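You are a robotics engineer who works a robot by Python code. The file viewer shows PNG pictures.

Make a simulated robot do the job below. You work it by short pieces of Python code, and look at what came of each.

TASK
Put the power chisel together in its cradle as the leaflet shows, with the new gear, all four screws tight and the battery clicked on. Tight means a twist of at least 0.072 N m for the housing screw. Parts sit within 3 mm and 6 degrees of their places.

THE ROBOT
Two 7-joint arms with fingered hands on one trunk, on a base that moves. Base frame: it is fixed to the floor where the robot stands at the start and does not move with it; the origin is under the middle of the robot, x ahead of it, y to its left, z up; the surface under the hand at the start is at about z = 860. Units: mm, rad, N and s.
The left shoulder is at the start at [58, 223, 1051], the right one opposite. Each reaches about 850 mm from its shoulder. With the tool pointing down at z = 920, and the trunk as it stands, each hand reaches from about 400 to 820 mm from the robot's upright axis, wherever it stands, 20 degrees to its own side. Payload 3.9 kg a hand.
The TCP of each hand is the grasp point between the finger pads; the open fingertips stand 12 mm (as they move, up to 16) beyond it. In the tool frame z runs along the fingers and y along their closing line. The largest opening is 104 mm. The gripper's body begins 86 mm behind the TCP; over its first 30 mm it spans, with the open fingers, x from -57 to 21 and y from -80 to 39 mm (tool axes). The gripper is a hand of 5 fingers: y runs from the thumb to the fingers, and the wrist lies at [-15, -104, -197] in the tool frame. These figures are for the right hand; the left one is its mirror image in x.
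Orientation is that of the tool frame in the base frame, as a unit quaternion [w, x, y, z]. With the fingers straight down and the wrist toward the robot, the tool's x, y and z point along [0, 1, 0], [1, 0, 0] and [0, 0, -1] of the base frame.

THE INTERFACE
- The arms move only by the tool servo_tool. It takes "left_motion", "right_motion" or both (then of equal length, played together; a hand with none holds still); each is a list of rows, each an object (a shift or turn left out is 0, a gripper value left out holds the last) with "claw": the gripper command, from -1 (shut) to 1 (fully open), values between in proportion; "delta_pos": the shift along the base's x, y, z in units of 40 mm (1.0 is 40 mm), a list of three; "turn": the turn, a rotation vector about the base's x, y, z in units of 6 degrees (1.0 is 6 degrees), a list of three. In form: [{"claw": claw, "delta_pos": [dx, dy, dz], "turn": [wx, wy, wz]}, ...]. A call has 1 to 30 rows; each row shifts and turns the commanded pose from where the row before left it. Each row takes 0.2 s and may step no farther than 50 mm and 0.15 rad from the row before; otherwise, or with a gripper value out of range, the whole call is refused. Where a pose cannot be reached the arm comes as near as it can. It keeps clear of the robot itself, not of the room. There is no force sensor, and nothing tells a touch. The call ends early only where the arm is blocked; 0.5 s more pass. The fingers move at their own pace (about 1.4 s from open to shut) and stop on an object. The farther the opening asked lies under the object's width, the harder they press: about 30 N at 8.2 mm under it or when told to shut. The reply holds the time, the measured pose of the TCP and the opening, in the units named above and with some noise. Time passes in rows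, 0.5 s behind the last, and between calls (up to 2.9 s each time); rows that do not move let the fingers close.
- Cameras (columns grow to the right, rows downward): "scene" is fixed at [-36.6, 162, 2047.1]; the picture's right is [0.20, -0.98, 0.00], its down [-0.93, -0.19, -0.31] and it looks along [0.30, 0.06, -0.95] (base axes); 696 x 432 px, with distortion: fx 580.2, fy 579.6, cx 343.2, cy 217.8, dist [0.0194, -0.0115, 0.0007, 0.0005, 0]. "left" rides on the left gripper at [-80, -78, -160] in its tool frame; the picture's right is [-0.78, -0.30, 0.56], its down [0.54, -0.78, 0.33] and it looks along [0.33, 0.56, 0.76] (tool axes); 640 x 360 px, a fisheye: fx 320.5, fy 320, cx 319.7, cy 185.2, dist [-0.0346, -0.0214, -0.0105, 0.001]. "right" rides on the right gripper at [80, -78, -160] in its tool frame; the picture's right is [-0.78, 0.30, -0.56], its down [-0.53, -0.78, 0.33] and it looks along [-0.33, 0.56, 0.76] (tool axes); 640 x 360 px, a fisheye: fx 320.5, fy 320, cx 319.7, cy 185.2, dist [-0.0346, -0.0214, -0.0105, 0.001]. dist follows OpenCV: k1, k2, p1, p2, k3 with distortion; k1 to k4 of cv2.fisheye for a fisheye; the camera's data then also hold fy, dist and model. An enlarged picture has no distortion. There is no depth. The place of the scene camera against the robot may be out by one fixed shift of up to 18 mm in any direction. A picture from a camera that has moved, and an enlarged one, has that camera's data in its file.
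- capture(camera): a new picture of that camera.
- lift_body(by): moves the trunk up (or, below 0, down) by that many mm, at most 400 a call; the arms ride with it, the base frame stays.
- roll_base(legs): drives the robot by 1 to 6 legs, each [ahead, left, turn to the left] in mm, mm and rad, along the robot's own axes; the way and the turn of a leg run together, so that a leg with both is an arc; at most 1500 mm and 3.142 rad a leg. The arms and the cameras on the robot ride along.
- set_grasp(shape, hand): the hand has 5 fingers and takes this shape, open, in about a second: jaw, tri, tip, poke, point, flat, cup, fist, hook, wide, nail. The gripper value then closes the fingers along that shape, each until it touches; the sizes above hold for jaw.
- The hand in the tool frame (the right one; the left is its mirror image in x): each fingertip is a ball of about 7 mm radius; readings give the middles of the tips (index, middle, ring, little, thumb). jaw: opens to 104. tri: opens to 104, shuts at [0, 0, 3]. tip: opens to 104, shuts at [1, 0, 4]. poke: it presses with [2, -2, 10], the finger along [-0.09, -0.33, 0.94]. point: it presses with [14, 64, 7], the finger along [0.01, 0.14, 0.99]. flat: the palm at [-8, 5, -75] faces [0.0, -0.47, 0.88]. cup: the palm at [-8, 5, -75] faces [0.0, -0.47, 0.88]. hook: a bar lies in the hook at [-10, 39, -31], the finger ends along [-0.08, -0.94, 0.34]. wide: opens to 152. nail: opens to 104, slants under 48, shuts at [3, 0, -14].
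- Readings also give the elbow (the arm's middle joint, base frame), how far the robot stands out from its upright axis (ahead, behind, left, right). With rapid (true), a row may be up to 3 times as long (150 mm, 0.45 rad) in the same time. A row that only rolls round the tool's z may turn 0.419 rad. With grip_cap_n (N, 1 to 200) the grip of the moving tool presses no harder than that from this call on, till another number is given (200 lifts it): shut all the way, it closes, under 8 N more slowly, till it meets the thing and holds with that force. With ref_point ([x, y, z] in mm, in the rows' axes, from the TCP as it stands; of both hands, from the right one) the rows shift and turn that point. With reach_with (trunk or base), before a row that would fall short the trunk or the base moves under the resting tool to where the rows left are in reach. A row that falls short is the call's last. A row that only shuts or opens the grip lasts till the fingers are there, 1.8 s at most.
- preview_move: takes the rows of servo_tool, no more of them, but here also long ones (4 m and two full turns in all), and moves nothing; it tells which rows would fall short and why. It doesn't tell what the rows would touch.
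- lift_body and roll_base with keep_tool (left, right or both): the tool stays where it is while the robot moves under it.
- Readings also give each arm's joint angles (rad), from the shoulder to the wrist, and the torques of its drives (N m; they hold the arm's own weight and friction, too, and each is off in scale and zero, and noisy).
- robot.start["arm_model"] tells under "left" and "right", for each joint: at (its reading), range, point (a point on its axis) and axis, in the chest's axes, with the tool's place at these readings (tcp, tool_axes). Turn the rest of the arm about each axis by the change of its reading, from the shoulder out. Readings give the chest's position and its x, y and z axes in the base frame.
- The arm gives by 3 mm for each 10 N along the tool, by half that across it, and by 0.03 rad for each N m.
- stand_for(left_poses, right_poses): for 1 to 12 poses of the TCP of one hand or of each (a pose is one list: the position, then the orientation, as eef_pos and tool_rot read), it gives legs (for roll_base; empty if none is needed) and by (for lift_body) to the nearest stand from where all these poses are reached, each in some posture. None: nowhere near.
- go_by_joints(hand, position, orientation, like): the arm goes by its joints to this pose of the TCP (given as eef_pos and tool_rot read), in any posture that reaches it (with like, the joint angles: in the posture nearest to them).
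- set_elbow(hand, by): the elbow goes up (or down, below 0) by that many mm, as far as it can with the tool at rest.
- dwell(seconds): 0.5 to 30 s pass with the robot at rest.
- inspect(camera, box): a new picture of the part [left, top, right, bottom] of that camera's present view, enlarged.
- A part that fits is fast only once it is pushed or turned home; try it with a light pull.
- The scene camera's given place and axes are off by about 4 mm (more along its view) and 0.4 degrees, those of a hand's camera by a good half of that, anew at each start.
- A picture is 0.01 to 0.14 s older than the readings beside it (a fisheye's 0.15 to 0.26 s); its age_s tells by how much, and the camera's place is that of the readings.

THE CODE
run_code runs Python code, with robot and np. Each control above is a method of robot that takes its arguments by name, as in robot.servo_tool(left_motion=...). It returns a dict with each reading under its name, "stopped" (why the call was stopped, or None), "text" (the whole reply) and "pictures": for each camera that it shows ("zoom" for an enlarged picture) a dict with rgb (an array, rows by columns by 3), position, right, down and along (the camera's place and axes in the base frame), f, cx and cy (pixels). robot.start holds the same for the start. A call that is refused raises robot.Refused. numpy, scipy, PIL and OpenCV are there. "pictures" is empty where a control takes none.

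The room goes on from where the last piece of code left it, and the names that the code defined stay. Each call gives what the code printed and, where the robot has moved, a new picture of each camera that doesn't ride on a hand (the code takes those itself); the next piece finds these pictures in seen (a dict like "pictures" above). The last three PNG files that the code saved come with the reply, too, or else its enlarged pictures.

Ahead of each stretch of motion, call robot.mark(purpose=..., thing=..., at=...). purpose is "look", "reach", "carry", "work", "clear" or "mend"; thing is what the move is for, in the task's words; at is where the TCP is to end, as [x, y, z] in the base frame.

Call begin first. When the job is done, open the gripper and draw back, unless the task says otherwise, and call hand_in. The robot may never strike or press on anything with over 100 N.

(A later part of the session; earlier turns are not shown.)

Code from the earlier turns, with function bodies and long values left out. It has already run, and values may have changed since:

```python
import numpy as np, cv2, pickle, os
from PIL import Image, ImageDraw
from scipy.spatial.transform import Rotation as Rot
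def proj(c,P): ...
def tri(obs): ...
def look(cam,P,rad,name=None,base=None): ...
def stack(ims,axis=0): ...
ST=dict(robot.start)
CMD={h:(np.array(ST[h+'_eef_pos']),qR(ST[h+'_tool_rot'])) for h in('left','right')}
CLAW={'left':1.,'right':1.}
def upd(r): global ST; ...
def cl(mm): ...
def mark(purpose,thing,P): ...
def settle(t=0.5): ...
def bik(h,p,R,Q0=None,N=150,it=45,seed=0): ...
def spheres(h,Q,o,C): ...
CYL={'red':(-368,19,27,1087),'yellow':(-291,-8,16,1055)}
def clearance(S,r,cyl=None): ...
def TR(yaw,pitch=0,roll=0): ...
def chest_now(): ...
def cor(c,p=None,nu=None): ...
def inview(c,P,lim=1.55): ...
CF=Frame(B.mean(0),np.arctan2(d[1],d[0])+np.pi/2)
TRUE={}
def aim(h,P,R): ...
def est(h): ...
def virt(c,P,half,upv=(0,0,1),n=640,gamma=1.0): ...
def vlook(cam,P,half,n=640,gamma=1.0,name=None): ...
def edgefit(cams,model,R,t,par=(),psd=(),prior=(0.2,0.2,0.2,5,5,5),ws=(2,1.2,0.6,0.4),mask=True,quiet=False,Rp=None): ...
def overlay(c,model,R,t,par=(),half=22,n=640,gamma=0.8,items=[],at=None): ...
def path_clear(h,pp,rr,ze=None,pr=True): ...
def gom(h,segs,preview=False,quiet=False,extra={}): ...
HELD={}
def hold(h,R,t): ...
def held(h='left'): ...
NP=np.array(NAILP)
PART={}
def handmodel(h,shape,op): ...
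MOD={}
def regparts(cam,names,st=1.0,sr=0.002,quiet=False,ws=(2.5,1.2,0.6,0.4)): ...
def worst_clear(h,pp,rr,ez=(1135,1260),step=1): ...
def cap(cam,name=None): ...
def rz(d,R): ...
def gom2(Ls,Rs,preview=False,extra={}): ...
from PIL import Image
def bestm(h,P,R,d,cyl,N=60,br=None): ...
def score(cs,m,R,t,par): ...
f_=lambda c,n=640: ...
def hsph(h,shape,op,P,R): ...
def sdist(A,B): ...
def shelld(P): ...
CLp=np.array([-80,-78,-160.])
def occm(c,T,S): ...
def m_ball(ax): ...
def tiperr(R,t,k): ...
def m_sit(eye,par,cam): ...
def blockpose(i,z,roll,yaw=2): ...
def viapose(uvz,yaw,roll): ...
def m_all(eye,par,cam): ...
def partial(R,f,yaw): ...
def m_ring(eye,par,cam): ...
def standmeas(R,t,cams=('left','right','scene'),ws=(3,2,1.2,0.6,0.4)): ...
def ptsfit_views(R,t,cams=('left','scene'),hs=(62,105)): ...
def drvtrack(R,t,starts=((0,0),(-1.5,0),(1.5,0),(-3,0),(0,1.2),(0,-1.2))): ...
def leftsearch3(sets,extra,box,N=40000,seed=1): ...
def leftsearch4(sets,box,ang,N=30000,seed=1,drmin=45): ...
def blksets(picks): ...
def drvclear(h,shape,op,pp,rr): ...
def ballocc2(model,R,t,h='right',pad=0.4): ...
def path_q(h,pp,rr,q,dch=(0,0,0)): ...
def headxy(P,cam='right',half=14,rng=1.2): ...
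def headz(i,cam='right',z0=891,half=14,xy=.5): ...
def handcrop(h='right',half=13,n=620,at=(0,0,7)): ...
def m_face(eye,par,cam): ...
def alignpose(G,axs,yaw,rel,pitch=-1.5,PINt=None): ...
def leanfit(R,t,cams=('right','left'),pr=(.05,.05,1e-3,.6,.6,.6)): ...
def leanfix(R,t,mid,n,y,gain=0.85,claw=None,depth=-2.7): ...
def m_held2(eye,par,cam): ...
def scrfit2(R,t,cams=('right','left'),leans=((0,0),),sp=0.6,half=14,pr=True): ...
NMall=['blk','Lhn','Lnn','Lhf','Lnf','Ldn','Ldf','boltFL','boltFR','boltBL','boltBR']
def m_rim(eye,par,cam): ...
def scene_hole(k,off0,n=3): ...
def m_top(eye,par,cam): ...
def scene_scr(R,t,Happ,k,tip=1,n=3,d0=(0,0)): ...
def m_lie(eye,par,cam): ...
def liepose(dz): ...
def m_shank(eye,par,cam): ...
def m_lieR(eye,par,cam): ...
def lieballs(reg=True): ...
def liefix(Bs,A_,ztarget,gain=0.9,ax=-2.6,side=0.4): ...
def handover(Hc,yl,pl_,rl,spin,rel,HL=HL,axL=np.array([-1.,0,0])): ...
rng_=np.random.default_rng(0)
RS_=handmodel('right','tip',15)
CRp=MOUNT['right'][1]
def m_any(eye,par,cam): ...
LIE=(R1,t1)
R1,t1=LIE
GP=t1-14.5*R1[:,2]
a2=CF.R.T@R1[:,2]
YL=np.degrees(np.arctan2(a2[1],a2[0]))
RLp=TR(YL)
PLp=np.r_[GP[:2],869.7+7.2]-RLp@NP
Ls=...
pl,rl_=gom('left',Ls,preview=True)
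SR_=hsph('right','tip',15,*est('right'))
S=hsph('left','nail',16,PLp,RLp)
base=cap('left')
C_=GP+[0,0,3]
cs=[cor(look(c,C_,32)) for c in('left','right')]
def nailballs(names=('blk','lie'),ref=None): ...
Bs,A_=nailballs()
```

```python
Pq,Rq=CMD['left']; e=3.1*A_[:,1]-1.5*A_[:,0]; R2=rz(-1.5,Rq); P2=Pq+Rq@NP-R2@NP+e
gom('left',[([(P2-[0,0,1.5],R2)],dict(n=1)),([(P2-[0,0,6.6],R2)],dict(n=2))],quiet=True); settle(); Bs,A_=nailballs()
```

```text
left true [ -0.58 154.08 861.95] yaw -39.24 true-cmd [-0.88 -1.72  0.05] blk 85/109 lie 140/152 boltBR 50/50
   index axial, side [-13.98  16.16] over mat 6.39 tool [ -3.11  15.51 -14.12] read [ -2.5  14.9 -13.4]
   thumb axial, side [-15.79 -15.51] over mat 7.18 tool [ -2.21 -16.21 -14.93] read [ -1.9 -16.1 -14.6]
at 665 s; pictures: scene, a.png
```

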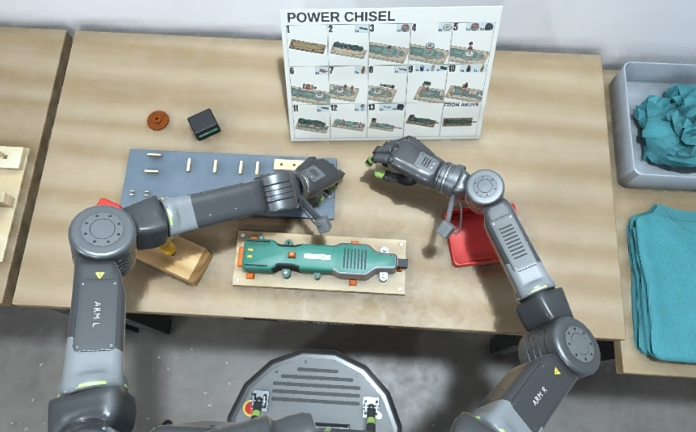

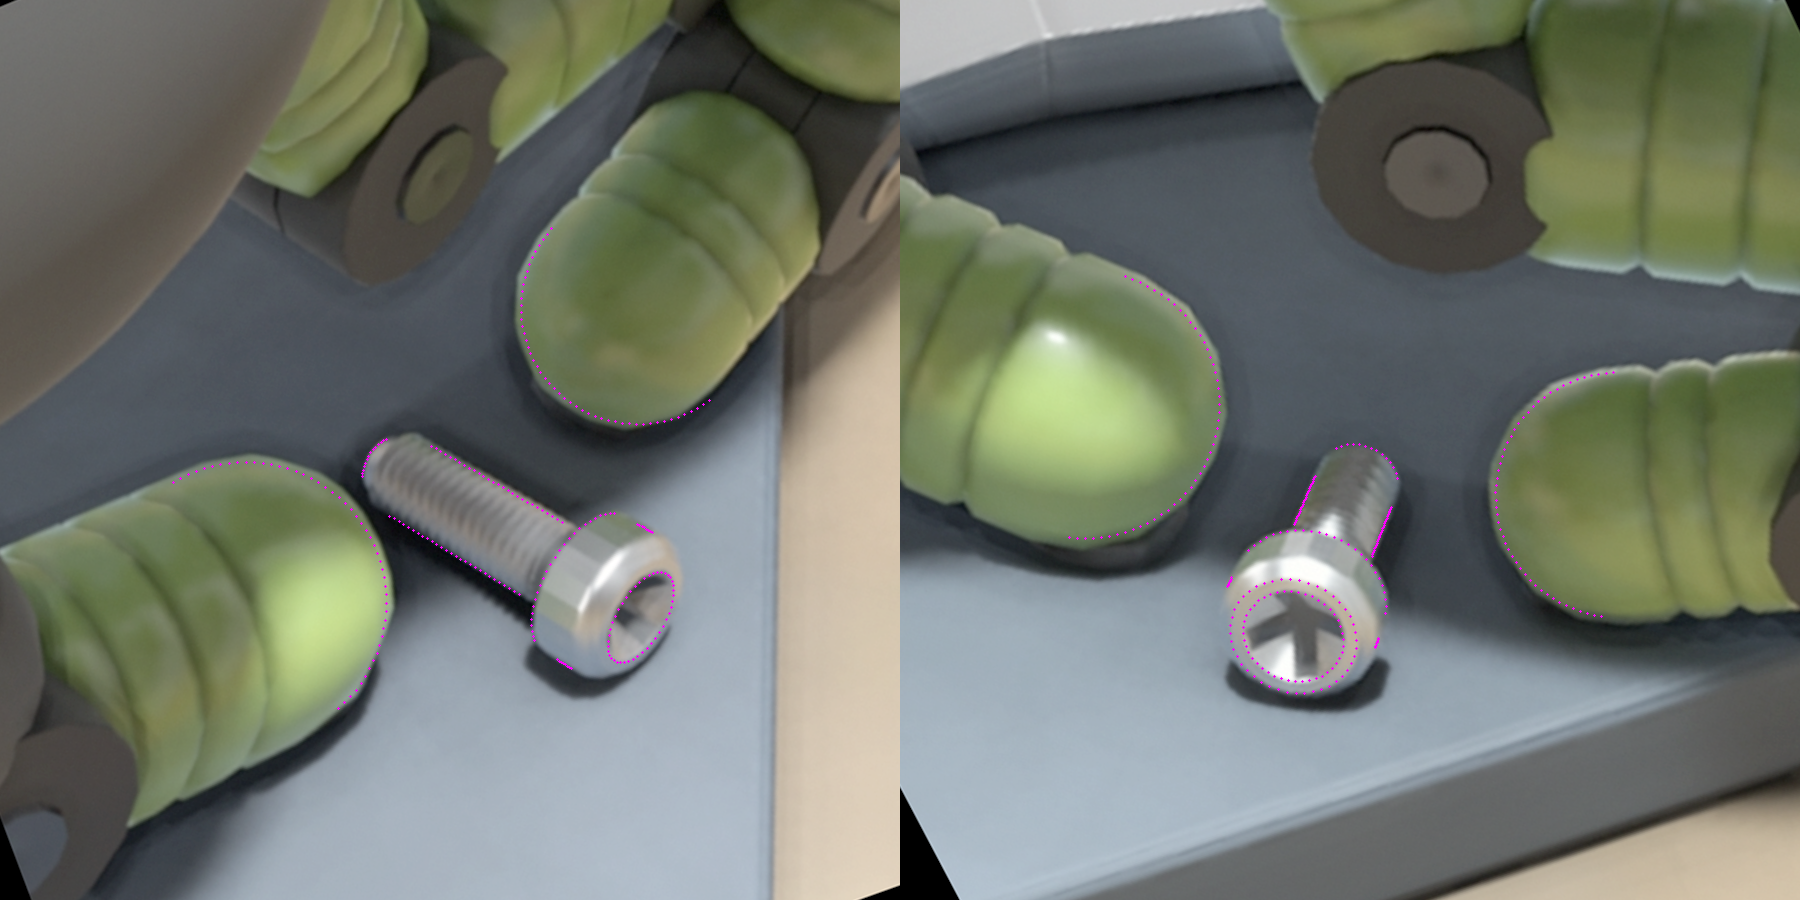

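```python
r=upd(robot.servo_tool(left_motion=[{'claw':-1.0}],grip_cap_n=5)); CLAW['left']=-1.0; print(ST['time'],ST['left_opening'],ST['left_fingertips'][0],ST['left_fingertips'][4])
Ia=stack([Image.fromarray(vlook(c,GP+[0,0,2],18,n=620,gamma=0.7)['rgb']) for c in('left','right')],1)
Pq,Rq=CMD['left']; mark('carry','screw',Pq+[0,0,16])
gom('left',[([(Pq+[0,0,16],Rq)],dict(n=2,ease=False))],quiet=True); settle(); print(ST['time'],ST['left_opening'],ST['left_fingertips'][0],ST['left_fingertips'][4]); regparts('left',['blk','boltBR'])
Ib=stack([Image.fromarray(vlook(c,GP+[0,0,15],22,n=620,gamma=0.7)['rgb']) for c in('left','right')],1); stack([Ia,Ib],0).save('a.png')
```

```text
665.5 7.3 [-4.2, 9.3, -13.2] [-2.5, -11.0, -15.1]
667.0 0.0 [-4.6, 5.1, -14.2] [-2.8, -9.3, -15.8]
  left true [ -1.14 154.38 876.09] yaw -39.20 true-cmd [-1.44 -1.41 -1.81] blk 93/138 boltBR 50/50
at 667 s; pictures: scene, a.png
```

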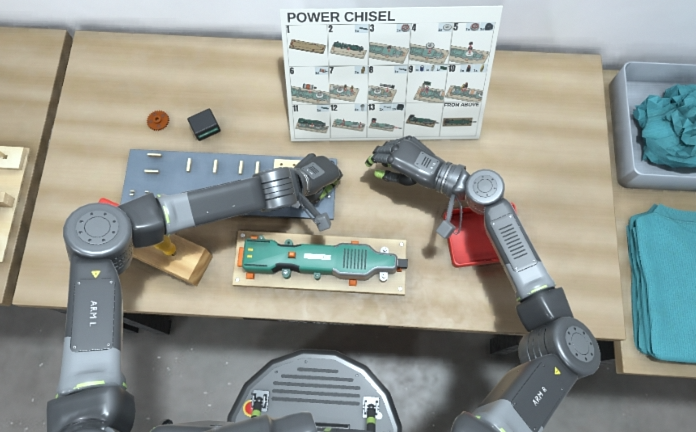

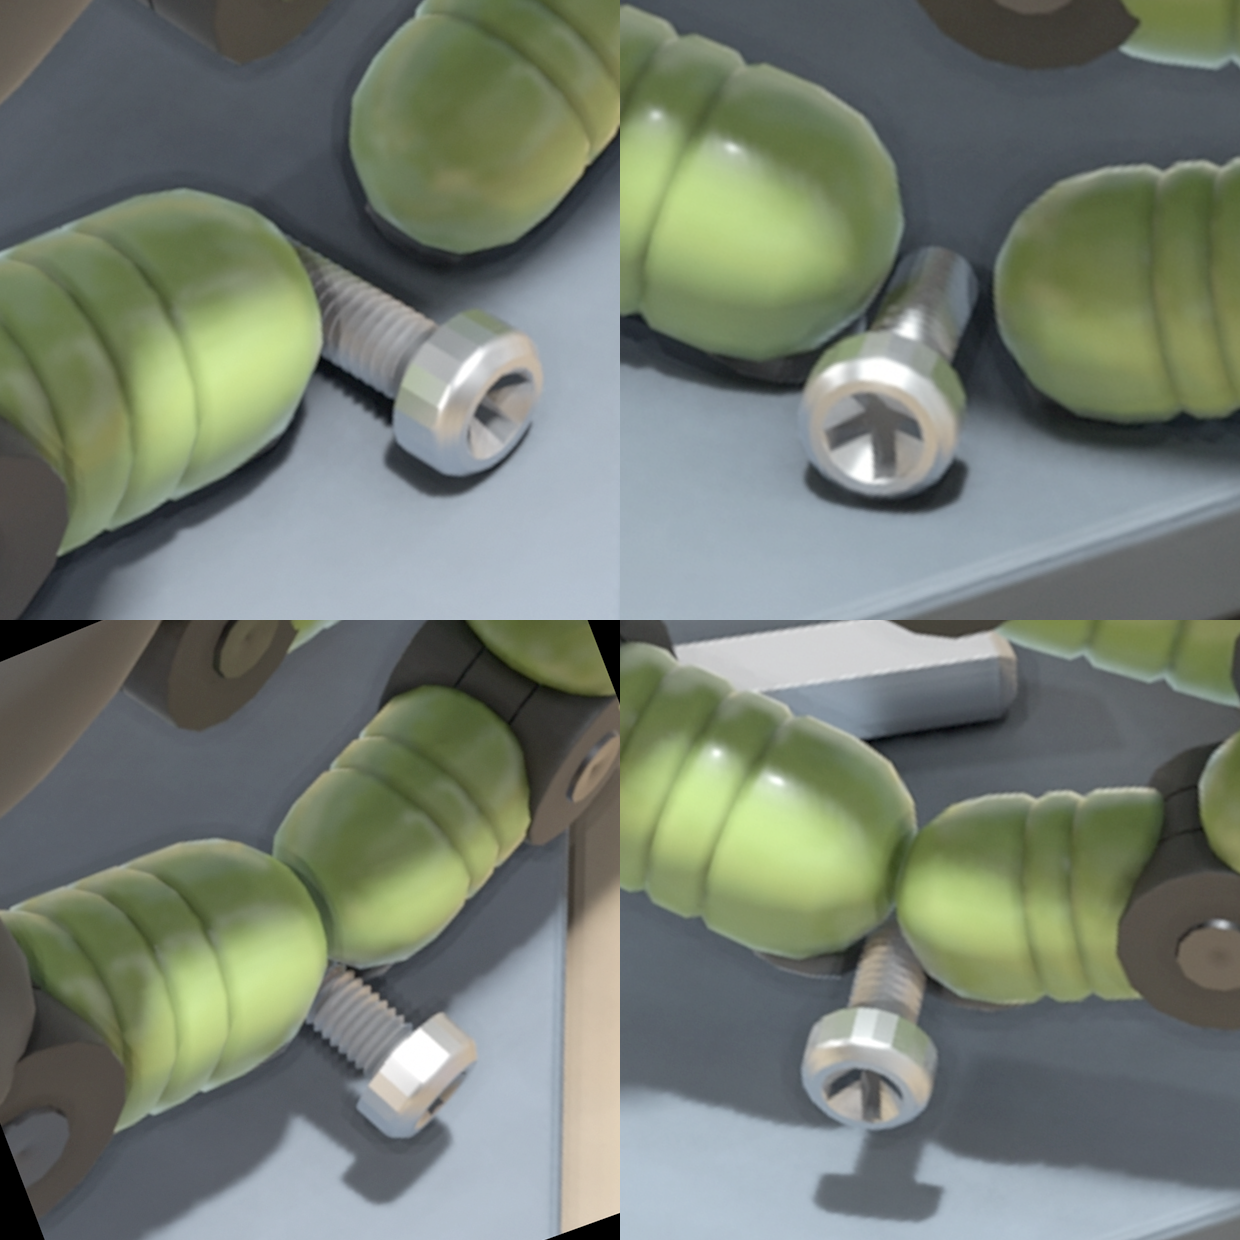

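```python
def occ_nail(model,R,t,extra_right=False,pad=0.2):
    pe_,Re_=est('left'); F=np.array(ST['left_fingertips']); B=[]
    for c0,ax,r in((F[0],[0,0.96,-0.28],7.1),(F[4],[0,-0.95,-0.32],7.9)):
        for s_,dr in((0,0),(3,0.1),(6,0.2),(10,0.4),(15,1.0),(21,2.0)): B.append(np.r_[R.T@(pe_+Re_@(c0+s_*np.array(ax))-t),r+dr])
    if extra_right:
        pe_,Re_=est('right'); F=np.array(ST['right_fingertips'])
        for c0,ax,r in((F[0],[0,0.42,-0.9],7.0),(F[4],[0,-0.22,-0.97],7.9)):
            for s_,dr in((0,0),(3,0.1),(6,0.2),(10,0.4),(15,1.0),(21,2.0),(27,2.5)): B.append(np.r_[R.T@(pe_+Re_@(c0-[0.7,0,0]+s_*np.array(ax))-t),r+dr])
    B=np.array(B); memo={}
    def m(eye,par,cam):
        E=model(eye,par,cam); key=tuple(np.round(eye,3))
        if key not in memo: memo[key]=[occm(eye,e['P'],B)>pad for e in E]
        return [{k:(v[ok] if k in('P','T','N') else v) for k,v in e.items()} for e,ok in zip(E,memo[key]) if len(ok)==len(e['P']) and ok.sum()>1]
    return m
def anyfit(R,t,cams=('left','right'),starts=((0,0),),sp=1.0,half=16,extra_right=False,ws=(1.5,1.0,0.6,0.4)):
    C=t-6*R[:,2]; cs=[cor(look(c,C,half*1.2)) for c in cams]; best=None; pe_,Re_=est('left')
    for a_,b_ in starts:
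        R0_=Rot.from_rotvec(np.radians(a_)*Re_[:,1]+np.radians(b_)*Re_[:,2]).as_matrix()@R; m=occ_nail(m_any,R0_,t,extra_right)
        Ra,ta,_=edgefit(cs,m,R0_,t,[0],psd=[1],prior=(.1,.1,1e-4,sp,sp,sp),ws=ws,quiet=True); sc=score(cs,m,Ra,ta,[0])
        if best is None or sc>best[0]: best=(sc,Ra,ta,m)
    sc,Ra,ta,m=best; print('   t %.1f head'%ST['time'],CF.l(ta),'axis',CF.R.T@Ra[:,2],'| in left tool',Re_.T@(ta-pe_),Re_.T@Ra[:,2],'score %.0f'%sc)
    stack([overlay(c,m,Ra,ta,[0],half=half,n=min(800,1900//len(cs)),at=C,gamma=0.7) for c in cs],1).save('a.png'); return Ra,ta
regparts('right',['blk','Lhf','boltBL'])
C_=GP+[0,0,15]; vs=[virt(cor(look(c,C_,25)),C_,22,n=620,gamma=0.7) for c in('left','right')]; Hh=tri([(vs[0],np.array([440,1098-620.])),(vs[1],np.array([868-620,1088-620.]))])[0]
pe_,Re_=est('left'); Tp=pe_+Re_@np.array([-3.5,-1.5,-9.8]); axs=(Hh-Tp)/np.linalg.norm(Hh-Tp); print(CF.l(Hh),np.linalg.norm(Hh-Tp))
Rn_,tn_=anyfit(Rot.align_vectors([axs],[[0,0,1]])[0].as_matrix(),Hh,starts=((0,0),(5,0),(-5,0),(0,5),(0,-5)))
```

```text
right true [100.35 173.57 978.21] yaw 57.92 true-cmd [0.35 1.57 0.21] blk 40/68 Lhf 117/118 boltBL 31/38
[ 11.39 141.48 882.42] 14.82195232801477
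   t 667.0 head [ 11.67 141.45 881.29] axis [ 0.78 -0.59 -0.23] | in left tool [-18.11  -1.93  -5.14] [-0.97  0.04  0.23] score 173
at 667 s; pictures: a.png
```

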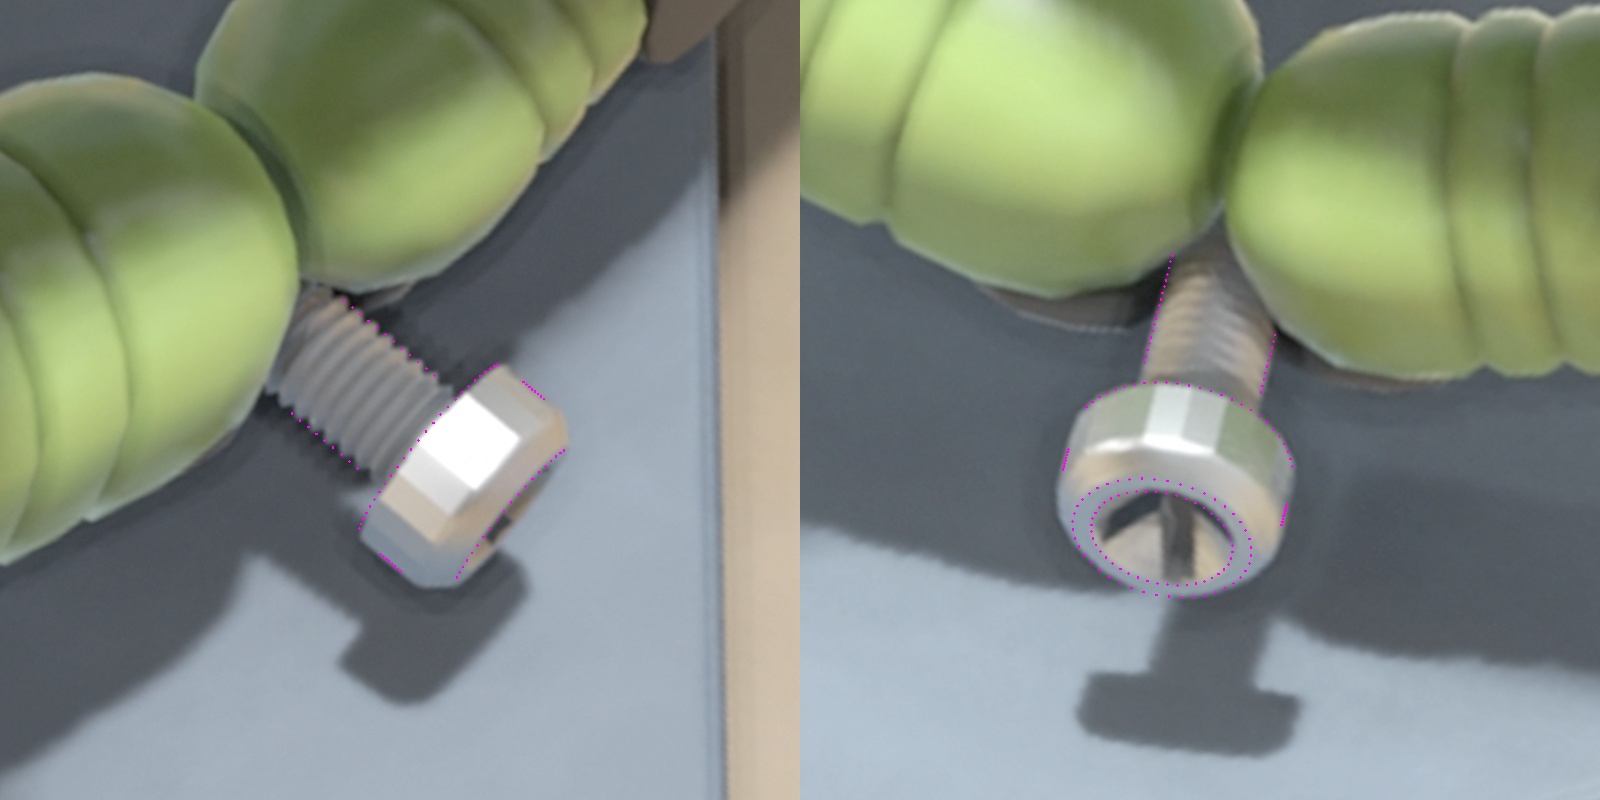

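```python
settle(1.0); regparts('left',['blk','boltBR'],quiet=True); regparts('right',['blk','Lhf','boltBL'],quiet=True); Rn_,tn_=anyfit(Rn_,tn_); hold('left',Rn_,tn_); print(ST['left_fingertips'][0],ST['left_fingertips'][4])
HL=HELD['left'][1]; axL=HELD['left'][0][:,2]; cand=[]; LS_=handmodel('left','nail',0)
for i in range(500):
    Hc=CF.w([rng_.uniform(-20,20),rng_.uniform(130,160),rng_.uniform(945,1000)]); a_=(rng_.uniform(-38,-5),rng_.uniform(-5,15),rng_.uniform(-62,-42),rng_.uniform(-20,10),8)
    PL,RL,PR,RR=handover(Hc,*a_,HL=HL,axL=axL); SL=np.c_[PL+LS_[0][:,:3]@RL.T,LS_[0][:,3]]; SR=np.c_[PR+RS_[0][:,:3]@RR.T,RS_[0][:,3]]
    low=min((SL[:,2]-SL[:,3]).min(),(SR[:,2]-SR[:,3]).min()); sh=min((shelld(SL[:,:3])-SL[:,3]).min(),(shelld(SR[:,:3])-SR[:,3]).min())
    if low<895 or sh<30: continue
    ml,ql=bestm('left',PL,RL,(0,0,0),CYL,N=25)
    if ml<0.4: continue
    mr,qr=bestm('right',PR,RR,(0,0,0),CYL,N=25)
    if mr<0.4: continue
    cL=PL+RL@CLp; cRr=PR+RR@CRp; vis=(occm(cL,Hc[None],np.r_[SL,SR]).min(),occm(cRr,Hc[None],np.r_[SL,SR]).min())
    cand.append((min(ml,0.7)+min(mr,0.7)-(Hc[2]-925)/250,ml,mr,CF.l(Hc).round(0),np.round(a_),round(low),round(sh),round(sdist(SL,SR),1),np.round(vis),ql.round(1),qr.round(1)))
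cand.sort(key=lambda x:-x[0]); print(len(cand))
for x in cand[:10]: print('%.2f %.2f'%x[1:3],*x[3:])
```

```text
t 668.0 head [ 11.81 141.42 881.19] axis [ 0.77 -0.58 -0.24] | in left tool [-18.04  -1.96  -5.12] [-0.97  0.04  0.25] score 178
[-4.6, 5.1, -14.2] [-2.8, -9.3, -15.8]
93
0.71 0.77 [ 18. 148. 986.] [-18.  13. -45.   3.   8.] 930 77 2.8 [-2.  4.] [ 1.5  0.4 -1.9  1.3  2.  -0.5  0.6] [ 1.1  0.5 -1.5  1.   0.2  1.1  1.2]
0.69 0.76 [-19. 147. 987.] [-12.  11. -45. -10.   8.] 934 88 3.7 [1. 4.] [ 1.5  0.6 -1.8  1.5 -1.3  0.4 -2.3] [ 1.2  0.5 -1.8  1.   0.5  1.   1.2]
0.72 0.64 [ 11. 157. 982.] [-13.  12. -43. -10.   8.] 921 82 3.7 [1. 4.] [ 1.5  0.5 -1.8  1.4  1.8 -0.5  0.8] [ 1.1  0.5 -1.6  1.   0.4  1.   1.3]
0.68 0.88 [ -7. 133. 994.] [-24.  12. -43. -18.   8.] 936 39 3.4 [2. 4.] [ 1.4  0.5 -1.7  1.3  2.  -0.7  0.5] [ 1.1  0.7 -1.6  1.4  0.8  0.6  0.9]
0.68 0.68 [  6. 130. 989.] [ -8.  14. -47.  -5.   8.] 941 98 3.4 [-0.  4.] [ 1.4  0.6 -1.8  1.6  1.5 -0.5  1.2] [ 0.7  0.3 -0.5  1.  -1.   1.3  1.9]
0.69 1.02 [  4. 154. 999.] [-21.  10. -45. -10.   8.] 947 84 3.7 [1. 4.] [ 1.4  0.5 -1.7  1.3  2.  -0.6  0.5] [ 1.1  0.6 -1.5  1.2  0.4  0.8  1.2]
0.73 0.66 [ 18. 136. 995.] [ -7.   9. -45.  -7.   8.] 943 99 3.5 [-0.  4.] [ 1.4  0.5 -1.7  1.6  1.2 -0.5  1.4] [ 0.7  0.3 -0.4  0.9 -1.   1.3  1.9]
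0.66 0.92 [ -6. 140. 994.] [-13.   4. -47.   0.   8.] 956 84 3.0 [-2.  4.] [ 1.5  0.6 -1.9  1.5 -1.4  0.2 -2.2] [ 1.1  0.5 -1.6  1.   0.2  1.   1.2]
0.53 0.78 [ 12. 137. 963.] [-10.   9. -52.  -7.   8.] 930 85 3.4 [-0.  4.] [ 1.5  0.5 -2.   1.5 -1.3  0.1 -2.2] [ 1.2  0.5 -1.8  1.   0.3  1.1  1.3]
0.57 0.84 [ 18. 146. 974.] [-14.   0. -48. -17.   8.] 935 76 3.4 [2. 4.] [ 1.5  0.5 -2.   1.5 -1.5  0.1 -2.2] [ 1.1  0.6 -1.7  1.2  0.5  0.9  1.1]
at 668 s; pictures: scene, a.png
```

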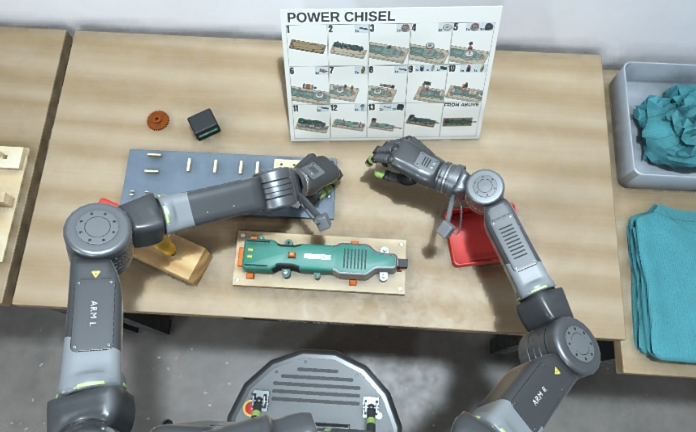

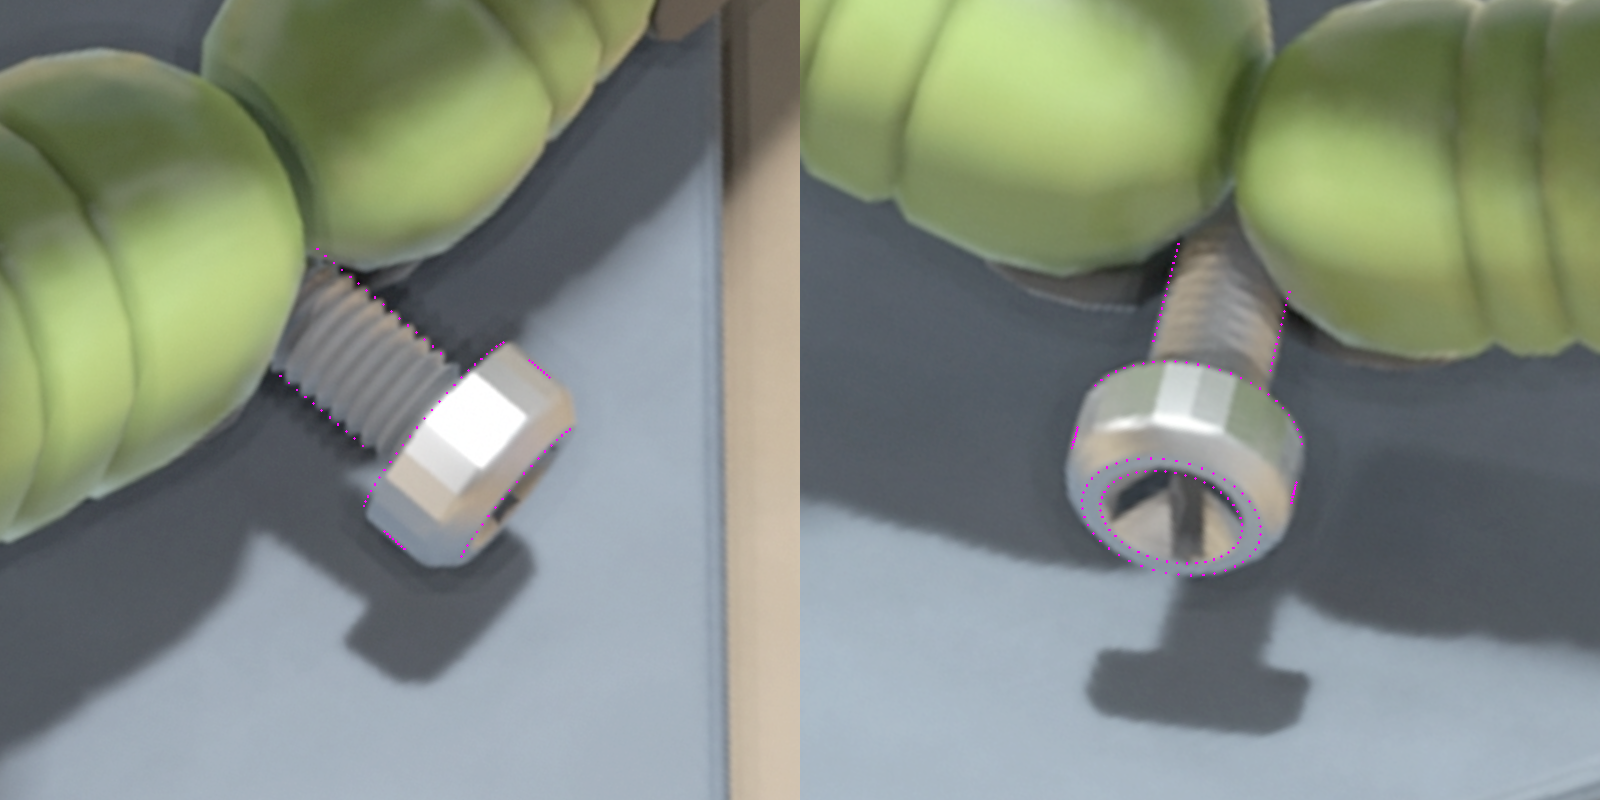

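```python
HC=CF.w([-5,145,980]); HA=(-15,8,-49,-12,8); PLh,RLh,PRh,RRh=handover(HC,*HA,HL=HL,axL=axL); axh=RLh@axL
Pl,Rl=CMD['left']
Ls=[([(Pl+[0,0,20],Rl),(CF.w([-12,148,935]),TR(-30,3,-18)),aim('left',PLh,RLh)],dict(vmax=22,wmax=0.1))]
Rs=[([aim('right',PRh+axh*70,RRh)],dict(n=8)),([aim('right',PRh+axh*14,RRh)],dict(n=6))]
Rs=[([aim('right',PRh+axh*75+CF.R@[10,5,-20],RRh),aim('right',PRh+axh*45,RRh),aim('right',PRh+axh*14,RRh)],dict(n=15))]
(pl,rl_),(pr_,rr_)=gom2(Ls,Rs,preview=True); path_clear('left',pl,rl_); path_clear('right',pr_,rr_)
print([round(float(sdist(hsph('left','nail',0,pl[i],rl_[i]),hsph('right','tip',16,pr_[i],rr_[i])))) for i in range(len(pl))])
print([round(float((shelld(S[:,:3])-S[:,3]).min())) for S in(hsph('right','tip',16,pr_[i],rr_[i]) for i in range(len(pl)))])
(pl2,_),(pr2,_)=gom2(Ls,[(Rs[0][0]+[aim('right',PRh,RRh)],dict(n=16))],preview=True); worst_clear('left',pl[-4:],rl_[-4:],ez=(1135,1260))
```

```text
15 rows: every row is in reach
clr [56. 60. 66. 65. 63. 60. 53. 46. 39. 31. 22. 15. 12. 12. 12. 12.] 
margin [0.7  0.71 0.73 0.77 0.81 0.83 0.86 0.89 0.91 0.93 0.95 0.97 0.97 0.97 0.97 0.97] 
elbow z [1184. 1190. 1198. 1200. 1200. 1198. 1193. 1187. 1181. 1174. 1167. 1160. 1157. 1157. 1157. 1157.] 
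q end [ 1.24  0.57 -1.54  1.43  1.71 -0.51  0.71]
clr [141. 143. 147. 150. 153. 155. 156. 157. 157. 158. 159. 159. 158. 153. 148. 145.] 
margin [0.47 0.45 0.42 0.39 0.36 0.33 0.31 0.28 0.26 0.23 0.23 0.24 0.26 0.26 0.27 0.27] 
elbow z [1080. 1078. 1075. 1072. 1069. 1066. 1062. 1058. 1054. 1050. 1048. 1046. 1044. 1041. 1037. 1036.] 
q end [ 0.73  0.51 -0.86  1.2   2.59 -0.85 -1.35]
[50, 47, 47, 56, 64, 69, 72, 73, 72, 70, 62, 52, 42, 28, 18, 13]
[127, 128, 128, 125, 122, 119, 117, 116, 114, 113, 112, 112, 110, 104, 98, 94]
16 rows: every row is in reach
worst clr [4. 4. 4. 4.]
at 668 s; pictures: scene
```

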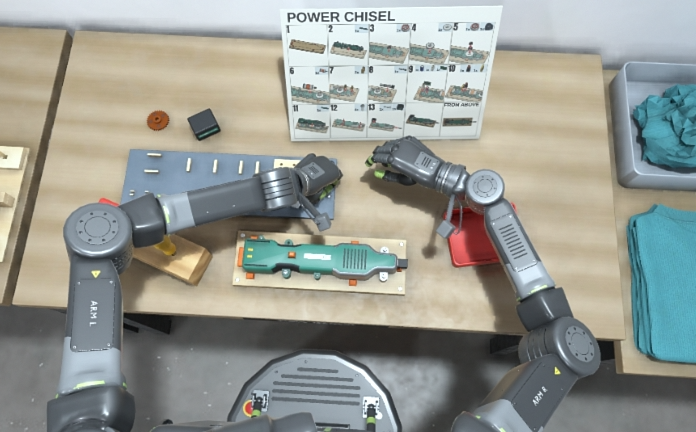

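```python
def worst1(h,P,R,ez):
    o,C=chest_now(); q0=np.array(ST[h+'_joint angles']); Q=bik(h,C.T@(P-o),C.T@R,N=100,it=25)
    if not len(Q): return -99
    S,r=spheres(h,Q,o,C); e=S[:,5,2]; ok=(np.abs(Q[:,0]-q0[0])<1.6)&(np.sign(Q[:,2])==np.sign(q0[2]))&(e>ez[0])&(e<ez[1])
    return clearance(S[ok],r).min() if ok.any() else -99
cand=[]
for i in range(160):
    Hc=CF.w([rng_.uniform(-10,15),rng_.uniform(115,150),rng_.uniform(975,1010)]); a_=(rng_.uniform(-22,10),rng_.uniform(0,20),rng_.uniform(-52,-38),-12,8)
    PL,RL,PR,RR=handover(Hc,*a_,HL=HL,axL=axL); SL=np.c_[PL+LS_[0][:,:3]@RL.T,LS_[0][:,3]]; SR=np.c_[PR+RS_[0][:,:3]@RR.T,RS_[0][:,3]]
    low=min((SL[:,2]-SL[:,3]).min(),(SR[:,2]-SR[:,3]).min()); sh=min((shelld(SL[:,:3])-SL[:,3]).min(),(shelld(SR[:,:3])-SR[:,3]).min())
    if low<895 or sh<30: continue
    w_=worst1('left',PL,RL,(1125,1260))
    if w_<22: continue
    mr,qr=bestm('right',PR,RR,(0,0,0),CYL,N=25)
    if mr<0.5: continue
    cand.append((min(w_,40)/40+min(mr,0.7)-(Hc[2]-925)/100,w_,mr,CF.l(Hc).round(0),np.round(a_),round(low),round(sh),qr.round(1)))
cand.sort(key=lambda x:-x[0]); print(len(cand))
for x in cand[:10]: print('%.0f %.2f'%x[1:3],*x[3:])
```

```text
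43
41 0.62 [ 12. 120. 997.] [ -2.   4. -41. -12.   8.] 931 86 [ 0.7  0.2 -0.4  1.  -0.9  1.4  1.8]
42 0.62 [ -1. 121. 998.] [ -3.   3. -41. -12.   8.] 931 80 [ 0.6  0.2 -0.4  1.   2.2 -1.3 -1.3]
38 0.62 [  3. 123. 998.] [  0.  10. -43. -12.   8.] 939 98 [ 0.7  0.2 -0.4  0.9 -1.   1.4  1.9]
38 0.56 [   8.  132. 1003.] [  1.   6. -41. -12.   8.] 937 103 [ 0.7  0.2 -0.4  0.8 -0.9  1.4  1.9]
30 0.60 [ -7. 131. 987.] [ -2.   4. -44. -12.   8.] 934 86 [ 0.7  0.2 -0.4  0.9 -1.   1.4  1.8]
32 0.64 [ -7. 143. 998.] [ -6.   9. -42. -12.   8.] 933 92 [ 0.7  0.2 -0.5  0.9 -0.9  1.2  1.9]
36 0.55 [ -3. 130. 999.] [  3.   7. -43. -12.   8.] 941 103 [ 0.8  0.2 -0.5  0.8 -0.9  1.5  1.9]
25 0.88 [ -2. 146. 989.] [ -7.   7. -45. -12.   8.] 936 91 [ 1.1  0.5 -1.7  1.   0.4  1.1  1.3]
32 0.94 [  12.  139. 1007.] [ -8.   5. -42. -12.   8.] 944 96 [ 1.1  0.6 -1.5  1.   0.3  1.1  1.3]
33 0.63 [  11.  133. 1003.] [ -7.  19. -42. -12.   8.] 936 102 [ 0.6  0.3 -0.4  1.1 -0.9  1.2  2.1]
at 668 s; pictures: none, as the robot has not moved
```

```python
HC=CF.w([0,128,995]); HA=(-3,6,-43,-12,8); PLh,RLh,PRh,RRh=handover(HC,*HA,HL=HL,axL=axL); axh=RLh@axL
Ls=[([(Pl+[0,0,20],Rl),(CF.w([-10,142,945]),TR(-24,2,-14)),aim('left',PLh,RLh)],dict(vmax=22,wmax=0.1))]
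Rs=[([aim('right',PRh+axh*75+CF.R@[10,5,-20],RRh),aim('right',PRh+axh*45,RRh),aim('right',PRh+axh*14,RRh)],dict(n=15))]
(pl,rl_),(pr_,rr_)=gom2(Ls,Rs,preview=True); ol=path_clear('left',pl,rl_); or_=path_clear('right',pr_,rr_)
dd=[round(float(sdist(hsph('left','nail',0,pl[i],rl_[i]),hsph('right','tip',16,pr_[i],rr_[i])))) for i in range(len(pl))]; print(dd)
if np.nanmin(ol[:,0])>28 and min(dd[:-2])>20 and not np.isnan(or_).any():
    mark('carry','screw',pl[-1]); gom2(Ls,Rs); settle()
    bl,br=cap('left'),cap('right'); print([k for k in NMall if inview(cor(bl),PART[k][1],1.9)],[k for k in NMall if inview(cor(br),PART[k][1],1.9)]); stack([f_(bl,540),f_(br,540)],1).save('b.png')
    stack([Image.fromarray(vlook(c,HC+axh*3,h_,n=640,gamma=0.7)['rgb']) for c,h_ in(('left',28),('right',28),('scene',34))],1).save('a.png')
```

```text
15 rows: every row is in reach
clr [56. 60. 66. 68. 69. 69. 67. 64. 59. 54. 49. 43. 39. 36. 36. 36.] 
margin [0.7  0.71 0.73 0.76 0.8  0.83 0.85 0.88 0.9  0.87 0.85 0.83 0.81 0.81 0.81 0.81] 
elbow z [1184. 1190. 1198. 1202. 1204. 1205. 1203. 1199. 1195. 1190. 1183. 1175. 1168. 1164. 1164. 1164.] 
q end [ 1.26  0.62 -1.54  1.71  0.96 -0.63  1.53]
clr [141. 142. 145. 147. 148. 150. 151. 153. 154. 156. 157. 161. 163. 161. 157. 155.] 
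margin [0.47 0.45 0.41 0.37 0.34 0.31 0.28 0.25 0.23 0.2  0.18 0.18 0.19 0.2  0.21 0.21] 
elbow z [1080. 1078. 1075. 1072. 1070. 1067. 1065. 1063. 1061. 1059. 1057. 1054. 1051. 1047. 1044. 1042.] 
q end [ 0.79  0.43 -0.85  1.    2.65 -1.18 -1.42]
[50, 47, 47, 54, 61, 67, 71, 74, 75, 75, 73, 61, 48, 32, 19, 13]
left t 671.8 uvz [-11.15 128.08 980.3 ] yaw -3.17 err [-2.7  -2.17 -0.43] [ 0.02  0.11 -0.31] open 0.0 nail stopped None
   q [ 1.26  0.62 -1.54  1.71  0.96 -0.63  1.53] tau [14.74  0.51  6.44  1.29 -0.38  0.58 -0.04] elbow [-418. -110. 1164.]
   tips [[-4.4, 5.0, -13.8], [9.0, -3.0, -56.8], [25.7, -5.0, -64.3], [36.8, -6.1, -68.6], [-2.8, -9.3, -15.8]]
right t 671.8 uvz [  11.16  128.73 1002.4 ] yaw 52.70 err [-1.22  2.11  1.11] [-0.    0.06 -0.19] open 16.2 tip stopped None
   q [ 0.72  0.35 -0.61  0.99  2.42 -1.25 -1.33] tau [14.14  3.55  3.81  4.76  1.15 -0.13  0.07] elbow [ 301. -155. 1025.]
   tips [[-0.4, 14.1, 3.7], [-8.6, -2.6, -46.9], [-24.5, -7.4, -56.1], [-36.4, -8.2, -62.4], [0.0, -15.7, 3.0]]
['blk', 'Lnn', 'Lnf', 'boltFR', 'boltBR'] ['blk', 'Lhn', 'Lhf', 'Ldn', 'Ldf', 'boltFL', 'boltBL']
at 672 s; pictures: scene, b.png, a.png
```

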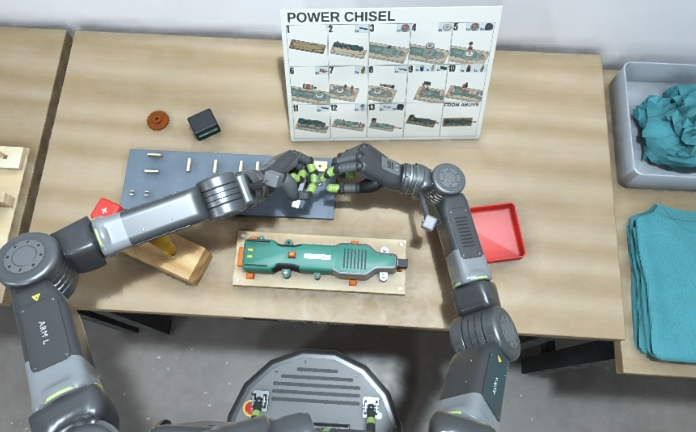

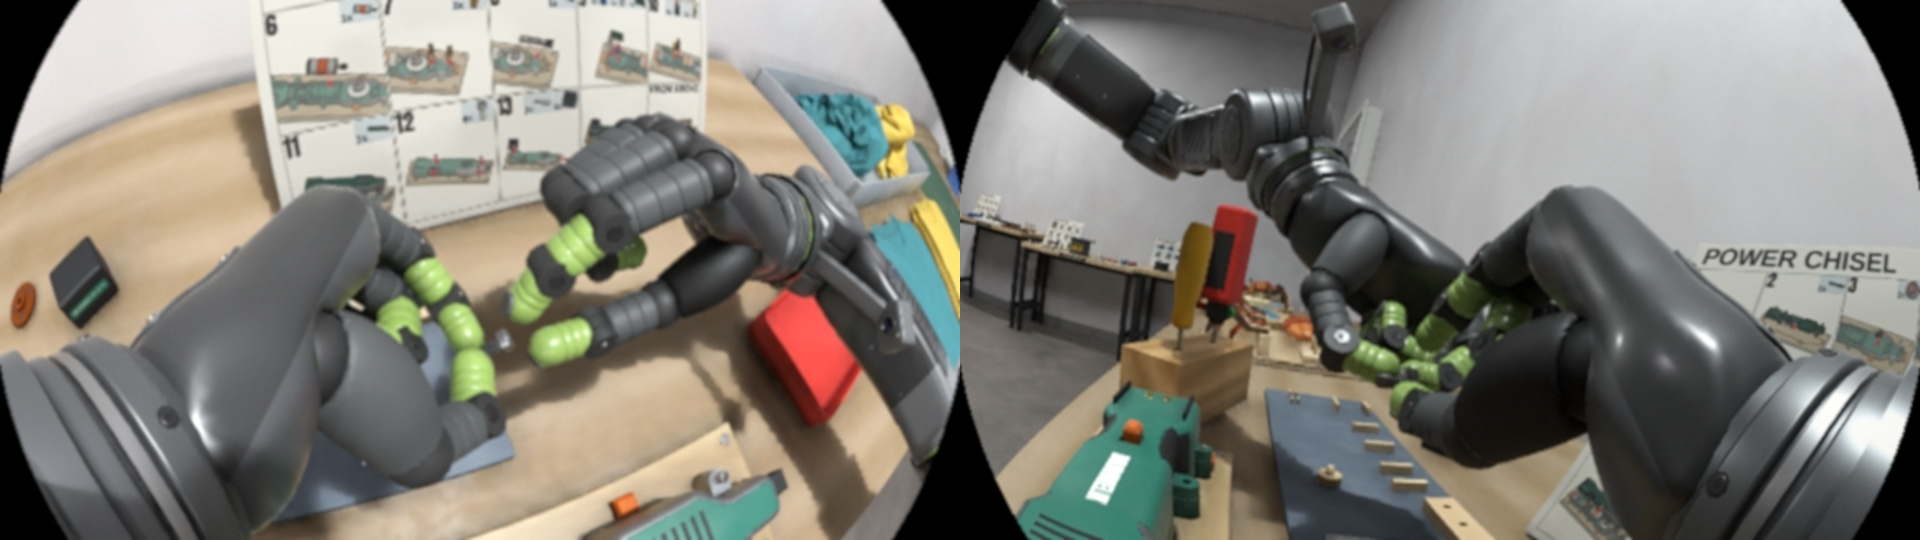

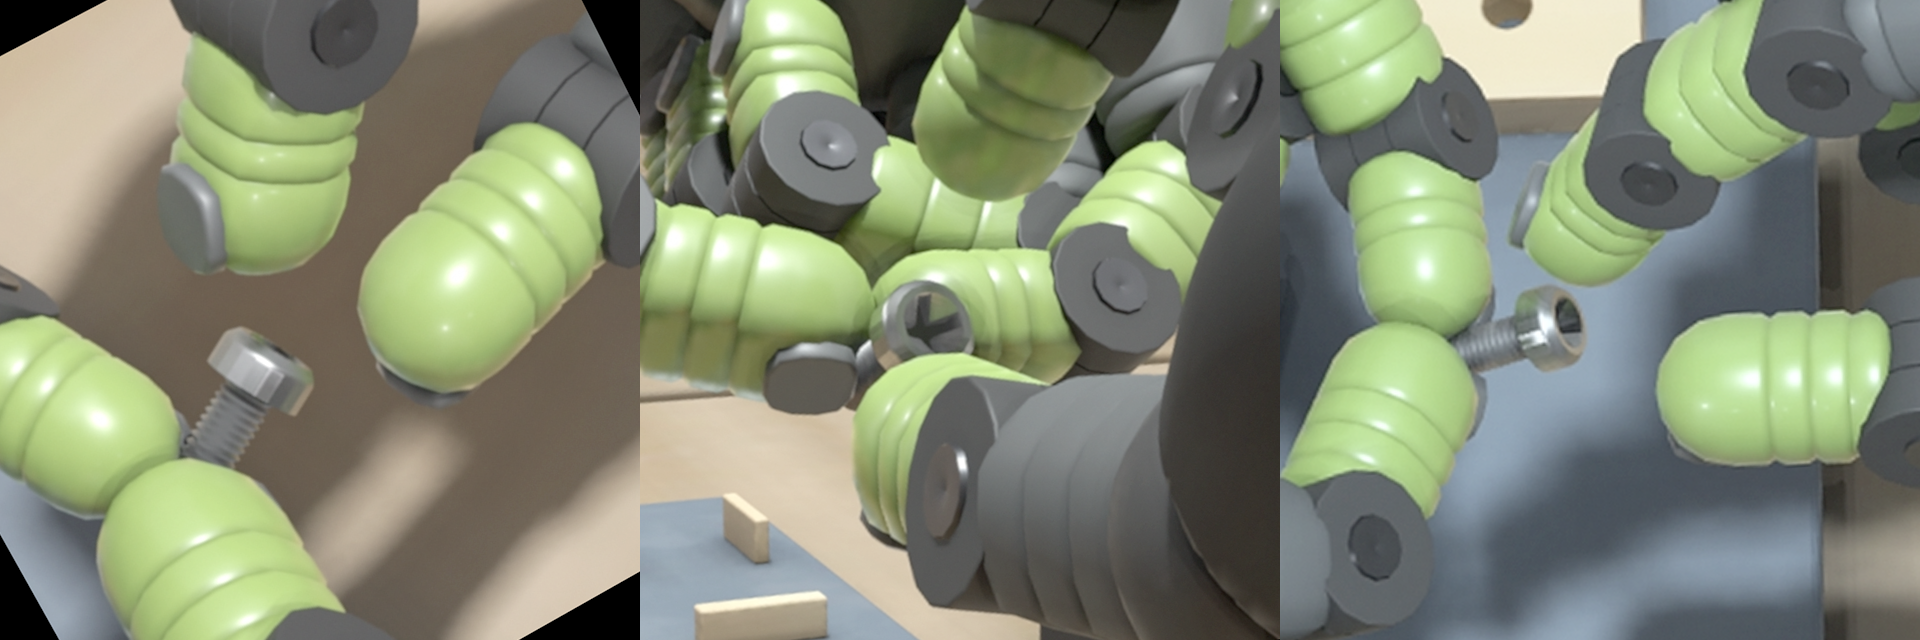

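```python
def localcam(c,m,R,t,ws=(2,1.2,0.6,0.4),sp=1.5,par=[0]):
    _,t2,_=edgefit([c],m,R,t,par,psd=[1e-3]*len(par),prior=(1e-5,1e-5,1e-5,sp,sp,sp),ws=ws,quiet=True); d=t2-t; l=(t-c['position'])/np.linalg.norm(t-c['position']); d-=l*(d@l)
    c2=dict(c); c2['position']=c['position']-d; return c2,d
def handmeas(R,t,cams=('left','right','scene'),ballcams=(0,1,2),fit=True):
    regparts('left',['Lnf','boltFR','boltBR'],quiet=True); regparts('right',['Lhn','Lhf','Ldf','boltFL','boltBL'],quiet=True)
    if fit: R,t=held('left')
    C=t-2*R[:,2]; cs=[cor(look(c,C,34)) for c in cams]; m=occ_nail(m_any,R,t,True)
    cs=[localcam(c,m,R,t,ws=(3,2,1.2,0.6))[0] for c in cs]
    for it in range(2):
        R,t,_=edgefit(cs,m,R,t,[0],psd=[1],prior=(.05,.05,1e-4,.1,.1,.1),ws=(1.0,0.6,0.4),quiet=True); cs=[localcam(c,m,R,t,ws=(0.6,0.4))[0] for c in cs]
    pe_,Re_=est('right'); F=np.array(ST['right_fingertips']); Bs=[]; AX=([0,-0.4,0.9],[0,0.22,0.97])
    sh=cs[1]['position']-cor(cap('right'))['position']
    for f,ax,r in zip((F[0],F[4]),AX,(7.0,7.8)):
        _,tb,_=edgefit([cs[i] for i in ballcams],m_ball(Re_@np.array(ax)),np.eye(3),pe_+sh+Re_@(f-[0.7,0,0]),[r],psd=[.15],prior=(1e-5,1e-5,1e-5,1.5,1.5,1.5),ws=(2.5,1.5,0.8,0.5),mask=False,quiet=True); Bs.append(tb)
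    y=(Bs[0]-Bs[1])/np.linalg.norm(Bs[0]-Bs[1]); n=np.cross(y,R[:,2]); n/=np.linalg.norm(n); mid=(Bs[0]-7.0*y+Bs[1]+7.8*y)/2
    print('   t %.1f head'%ST['time'],CF.l(t),'axis',CF.R.T@R[:,2],'score %.0f'%score(cs,m,R,t,[0]),'\n   pinch - head: across %.2f along closing %.2f along axis %.2f'%((mid-t)@n,(mid-t)@y,(mid-t)@R[:,2]),'gap %.1f'%(np.linalg.norm(Bs[0]-Bs[1])-14.8),'skew %.1f'%np.degrees(np.arcsin(y@R[:,2])),'balls in tool',Re_.T@(Bs[0]-pe_-sh),Re_.T@(Bs[1]-pe_-sh),'read',F[0],F[4])
    ims=[]
    for c in cs:
        v=virt(c,(mid+t)/2,24,n=640,gamma=0.75); I=Image.fromarray(v['rgb']); d=ImageDraw.Draw(I)
        for tb,ax,r in zip(Bs,AX,(7.0,7.8)):
            for x,y_ in proj(v,m_ball(Re_@np.array(ax))(c['position']-tb,[r],'')[0]['P']+tb): d.ellipse([x-1,y_-1,x+1,y_+1],fill=(255,0,255))
        for e in m(R.T@(c['position']-t),[0],''):
            for x,y_ in proj(v,e['P']@R.T+t): d.point([x,y_],fill=(255,0,255))
        ims.append(I)
    stack(ims,1).save('a.png'); return R,t,mid,n,y
Rn_,tn_,mid,n_,y_=handmeas(*held('left'))
```

```text
t 672.3 head [ -0.2  128.09 996.33] axis [0.88 0.08 0.46] score 174 
   pinch - head: across -0.96 along closing -0.36 along axis 10.98 gap 15.4 skew 0.5 balls in tool [-0.34 14.62  3.16] [ -0.12 -15.62   2.54] read [-0.4 14.1  3.7] [  0.  -15.7   3. ]
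at 672 s; pictures: a.png
```

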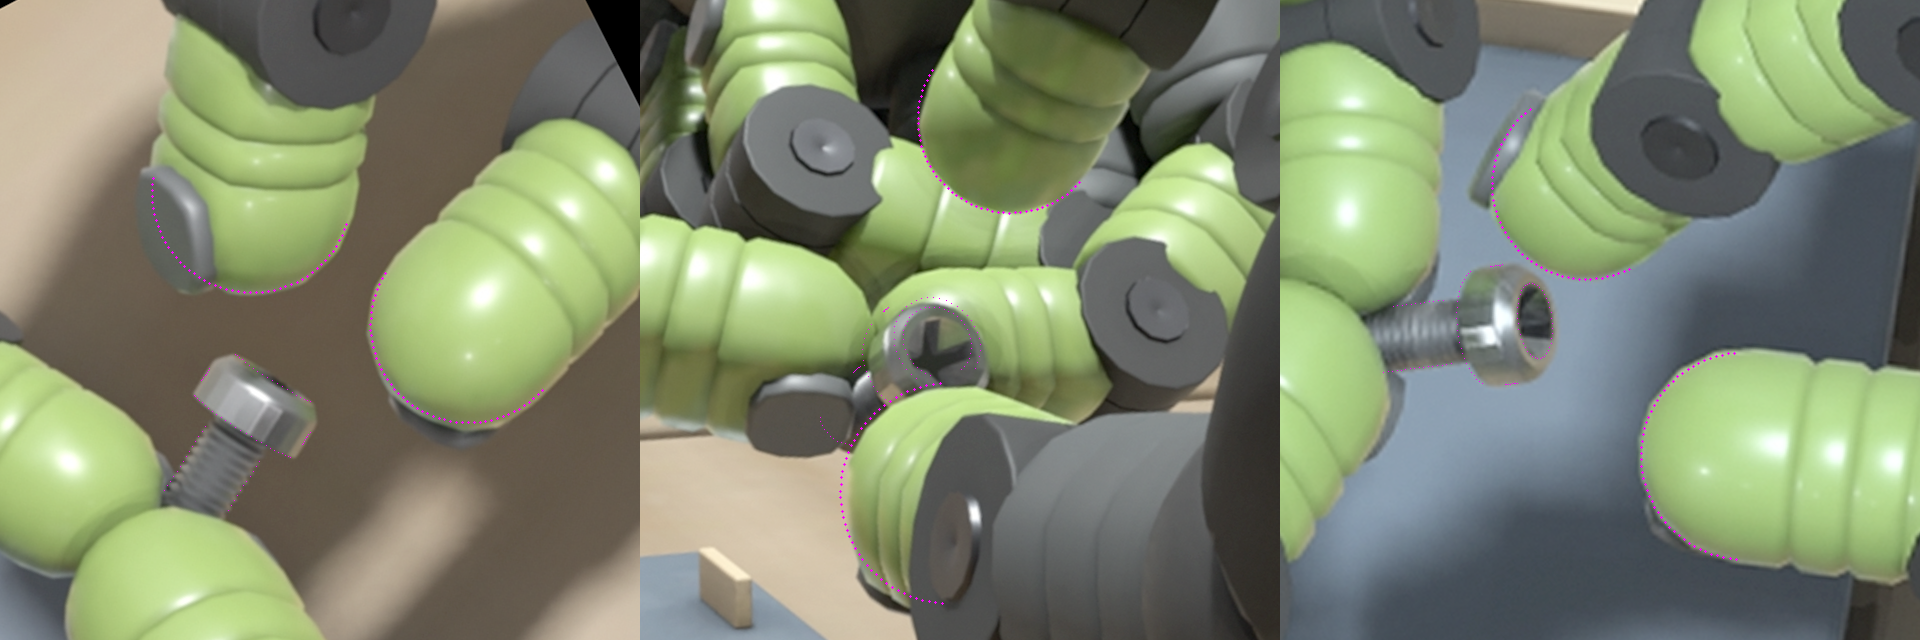

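```python
hold('left',Rn_,tn_)
def handfix(R,t,mid,n,y,gain=0.8,depth=-2.8,side=-0.6):
    e=-((mid-t)@n)*n*gain+(side-(mid-t)@y)*y*gain; a=(depth-(mid-t)@R[:,2]); print('   move',CF.R.T@e,a); return e,a*R[:,2]
e,a_=handfix(Rn_,tn_,mid,n_,y_); Pq,Rq=CMD['right']; mark('reach','screw',Pq+e+a_)
gom('right',[([(Pq+e+0.4*a_,Rq),(Pq+e+a_,Rq)],dict(n=4))],quiet=True); settle()
Rn_,tn_,mid,n_,y_=handmeas(*held('left'))
```

```text
move [ 0.15  0.66 -0.41] -13.775711667155935
   t 674.0 head [ -0.33 127.97 996.6 ] axis [0.89 0.08 0.46] score 142 
   pinch - head: across -1.20 along closing -1.35 along axis -3.67 gap 15.5 skew 0.6 balls in tool [-0.61 14.59  3.18] [ -0.57 -15.72   2.71] read [-0.4 14.1  3.7] [  0.  -15.7   3. ]
at 674 s; pictures: scene, a.png
```

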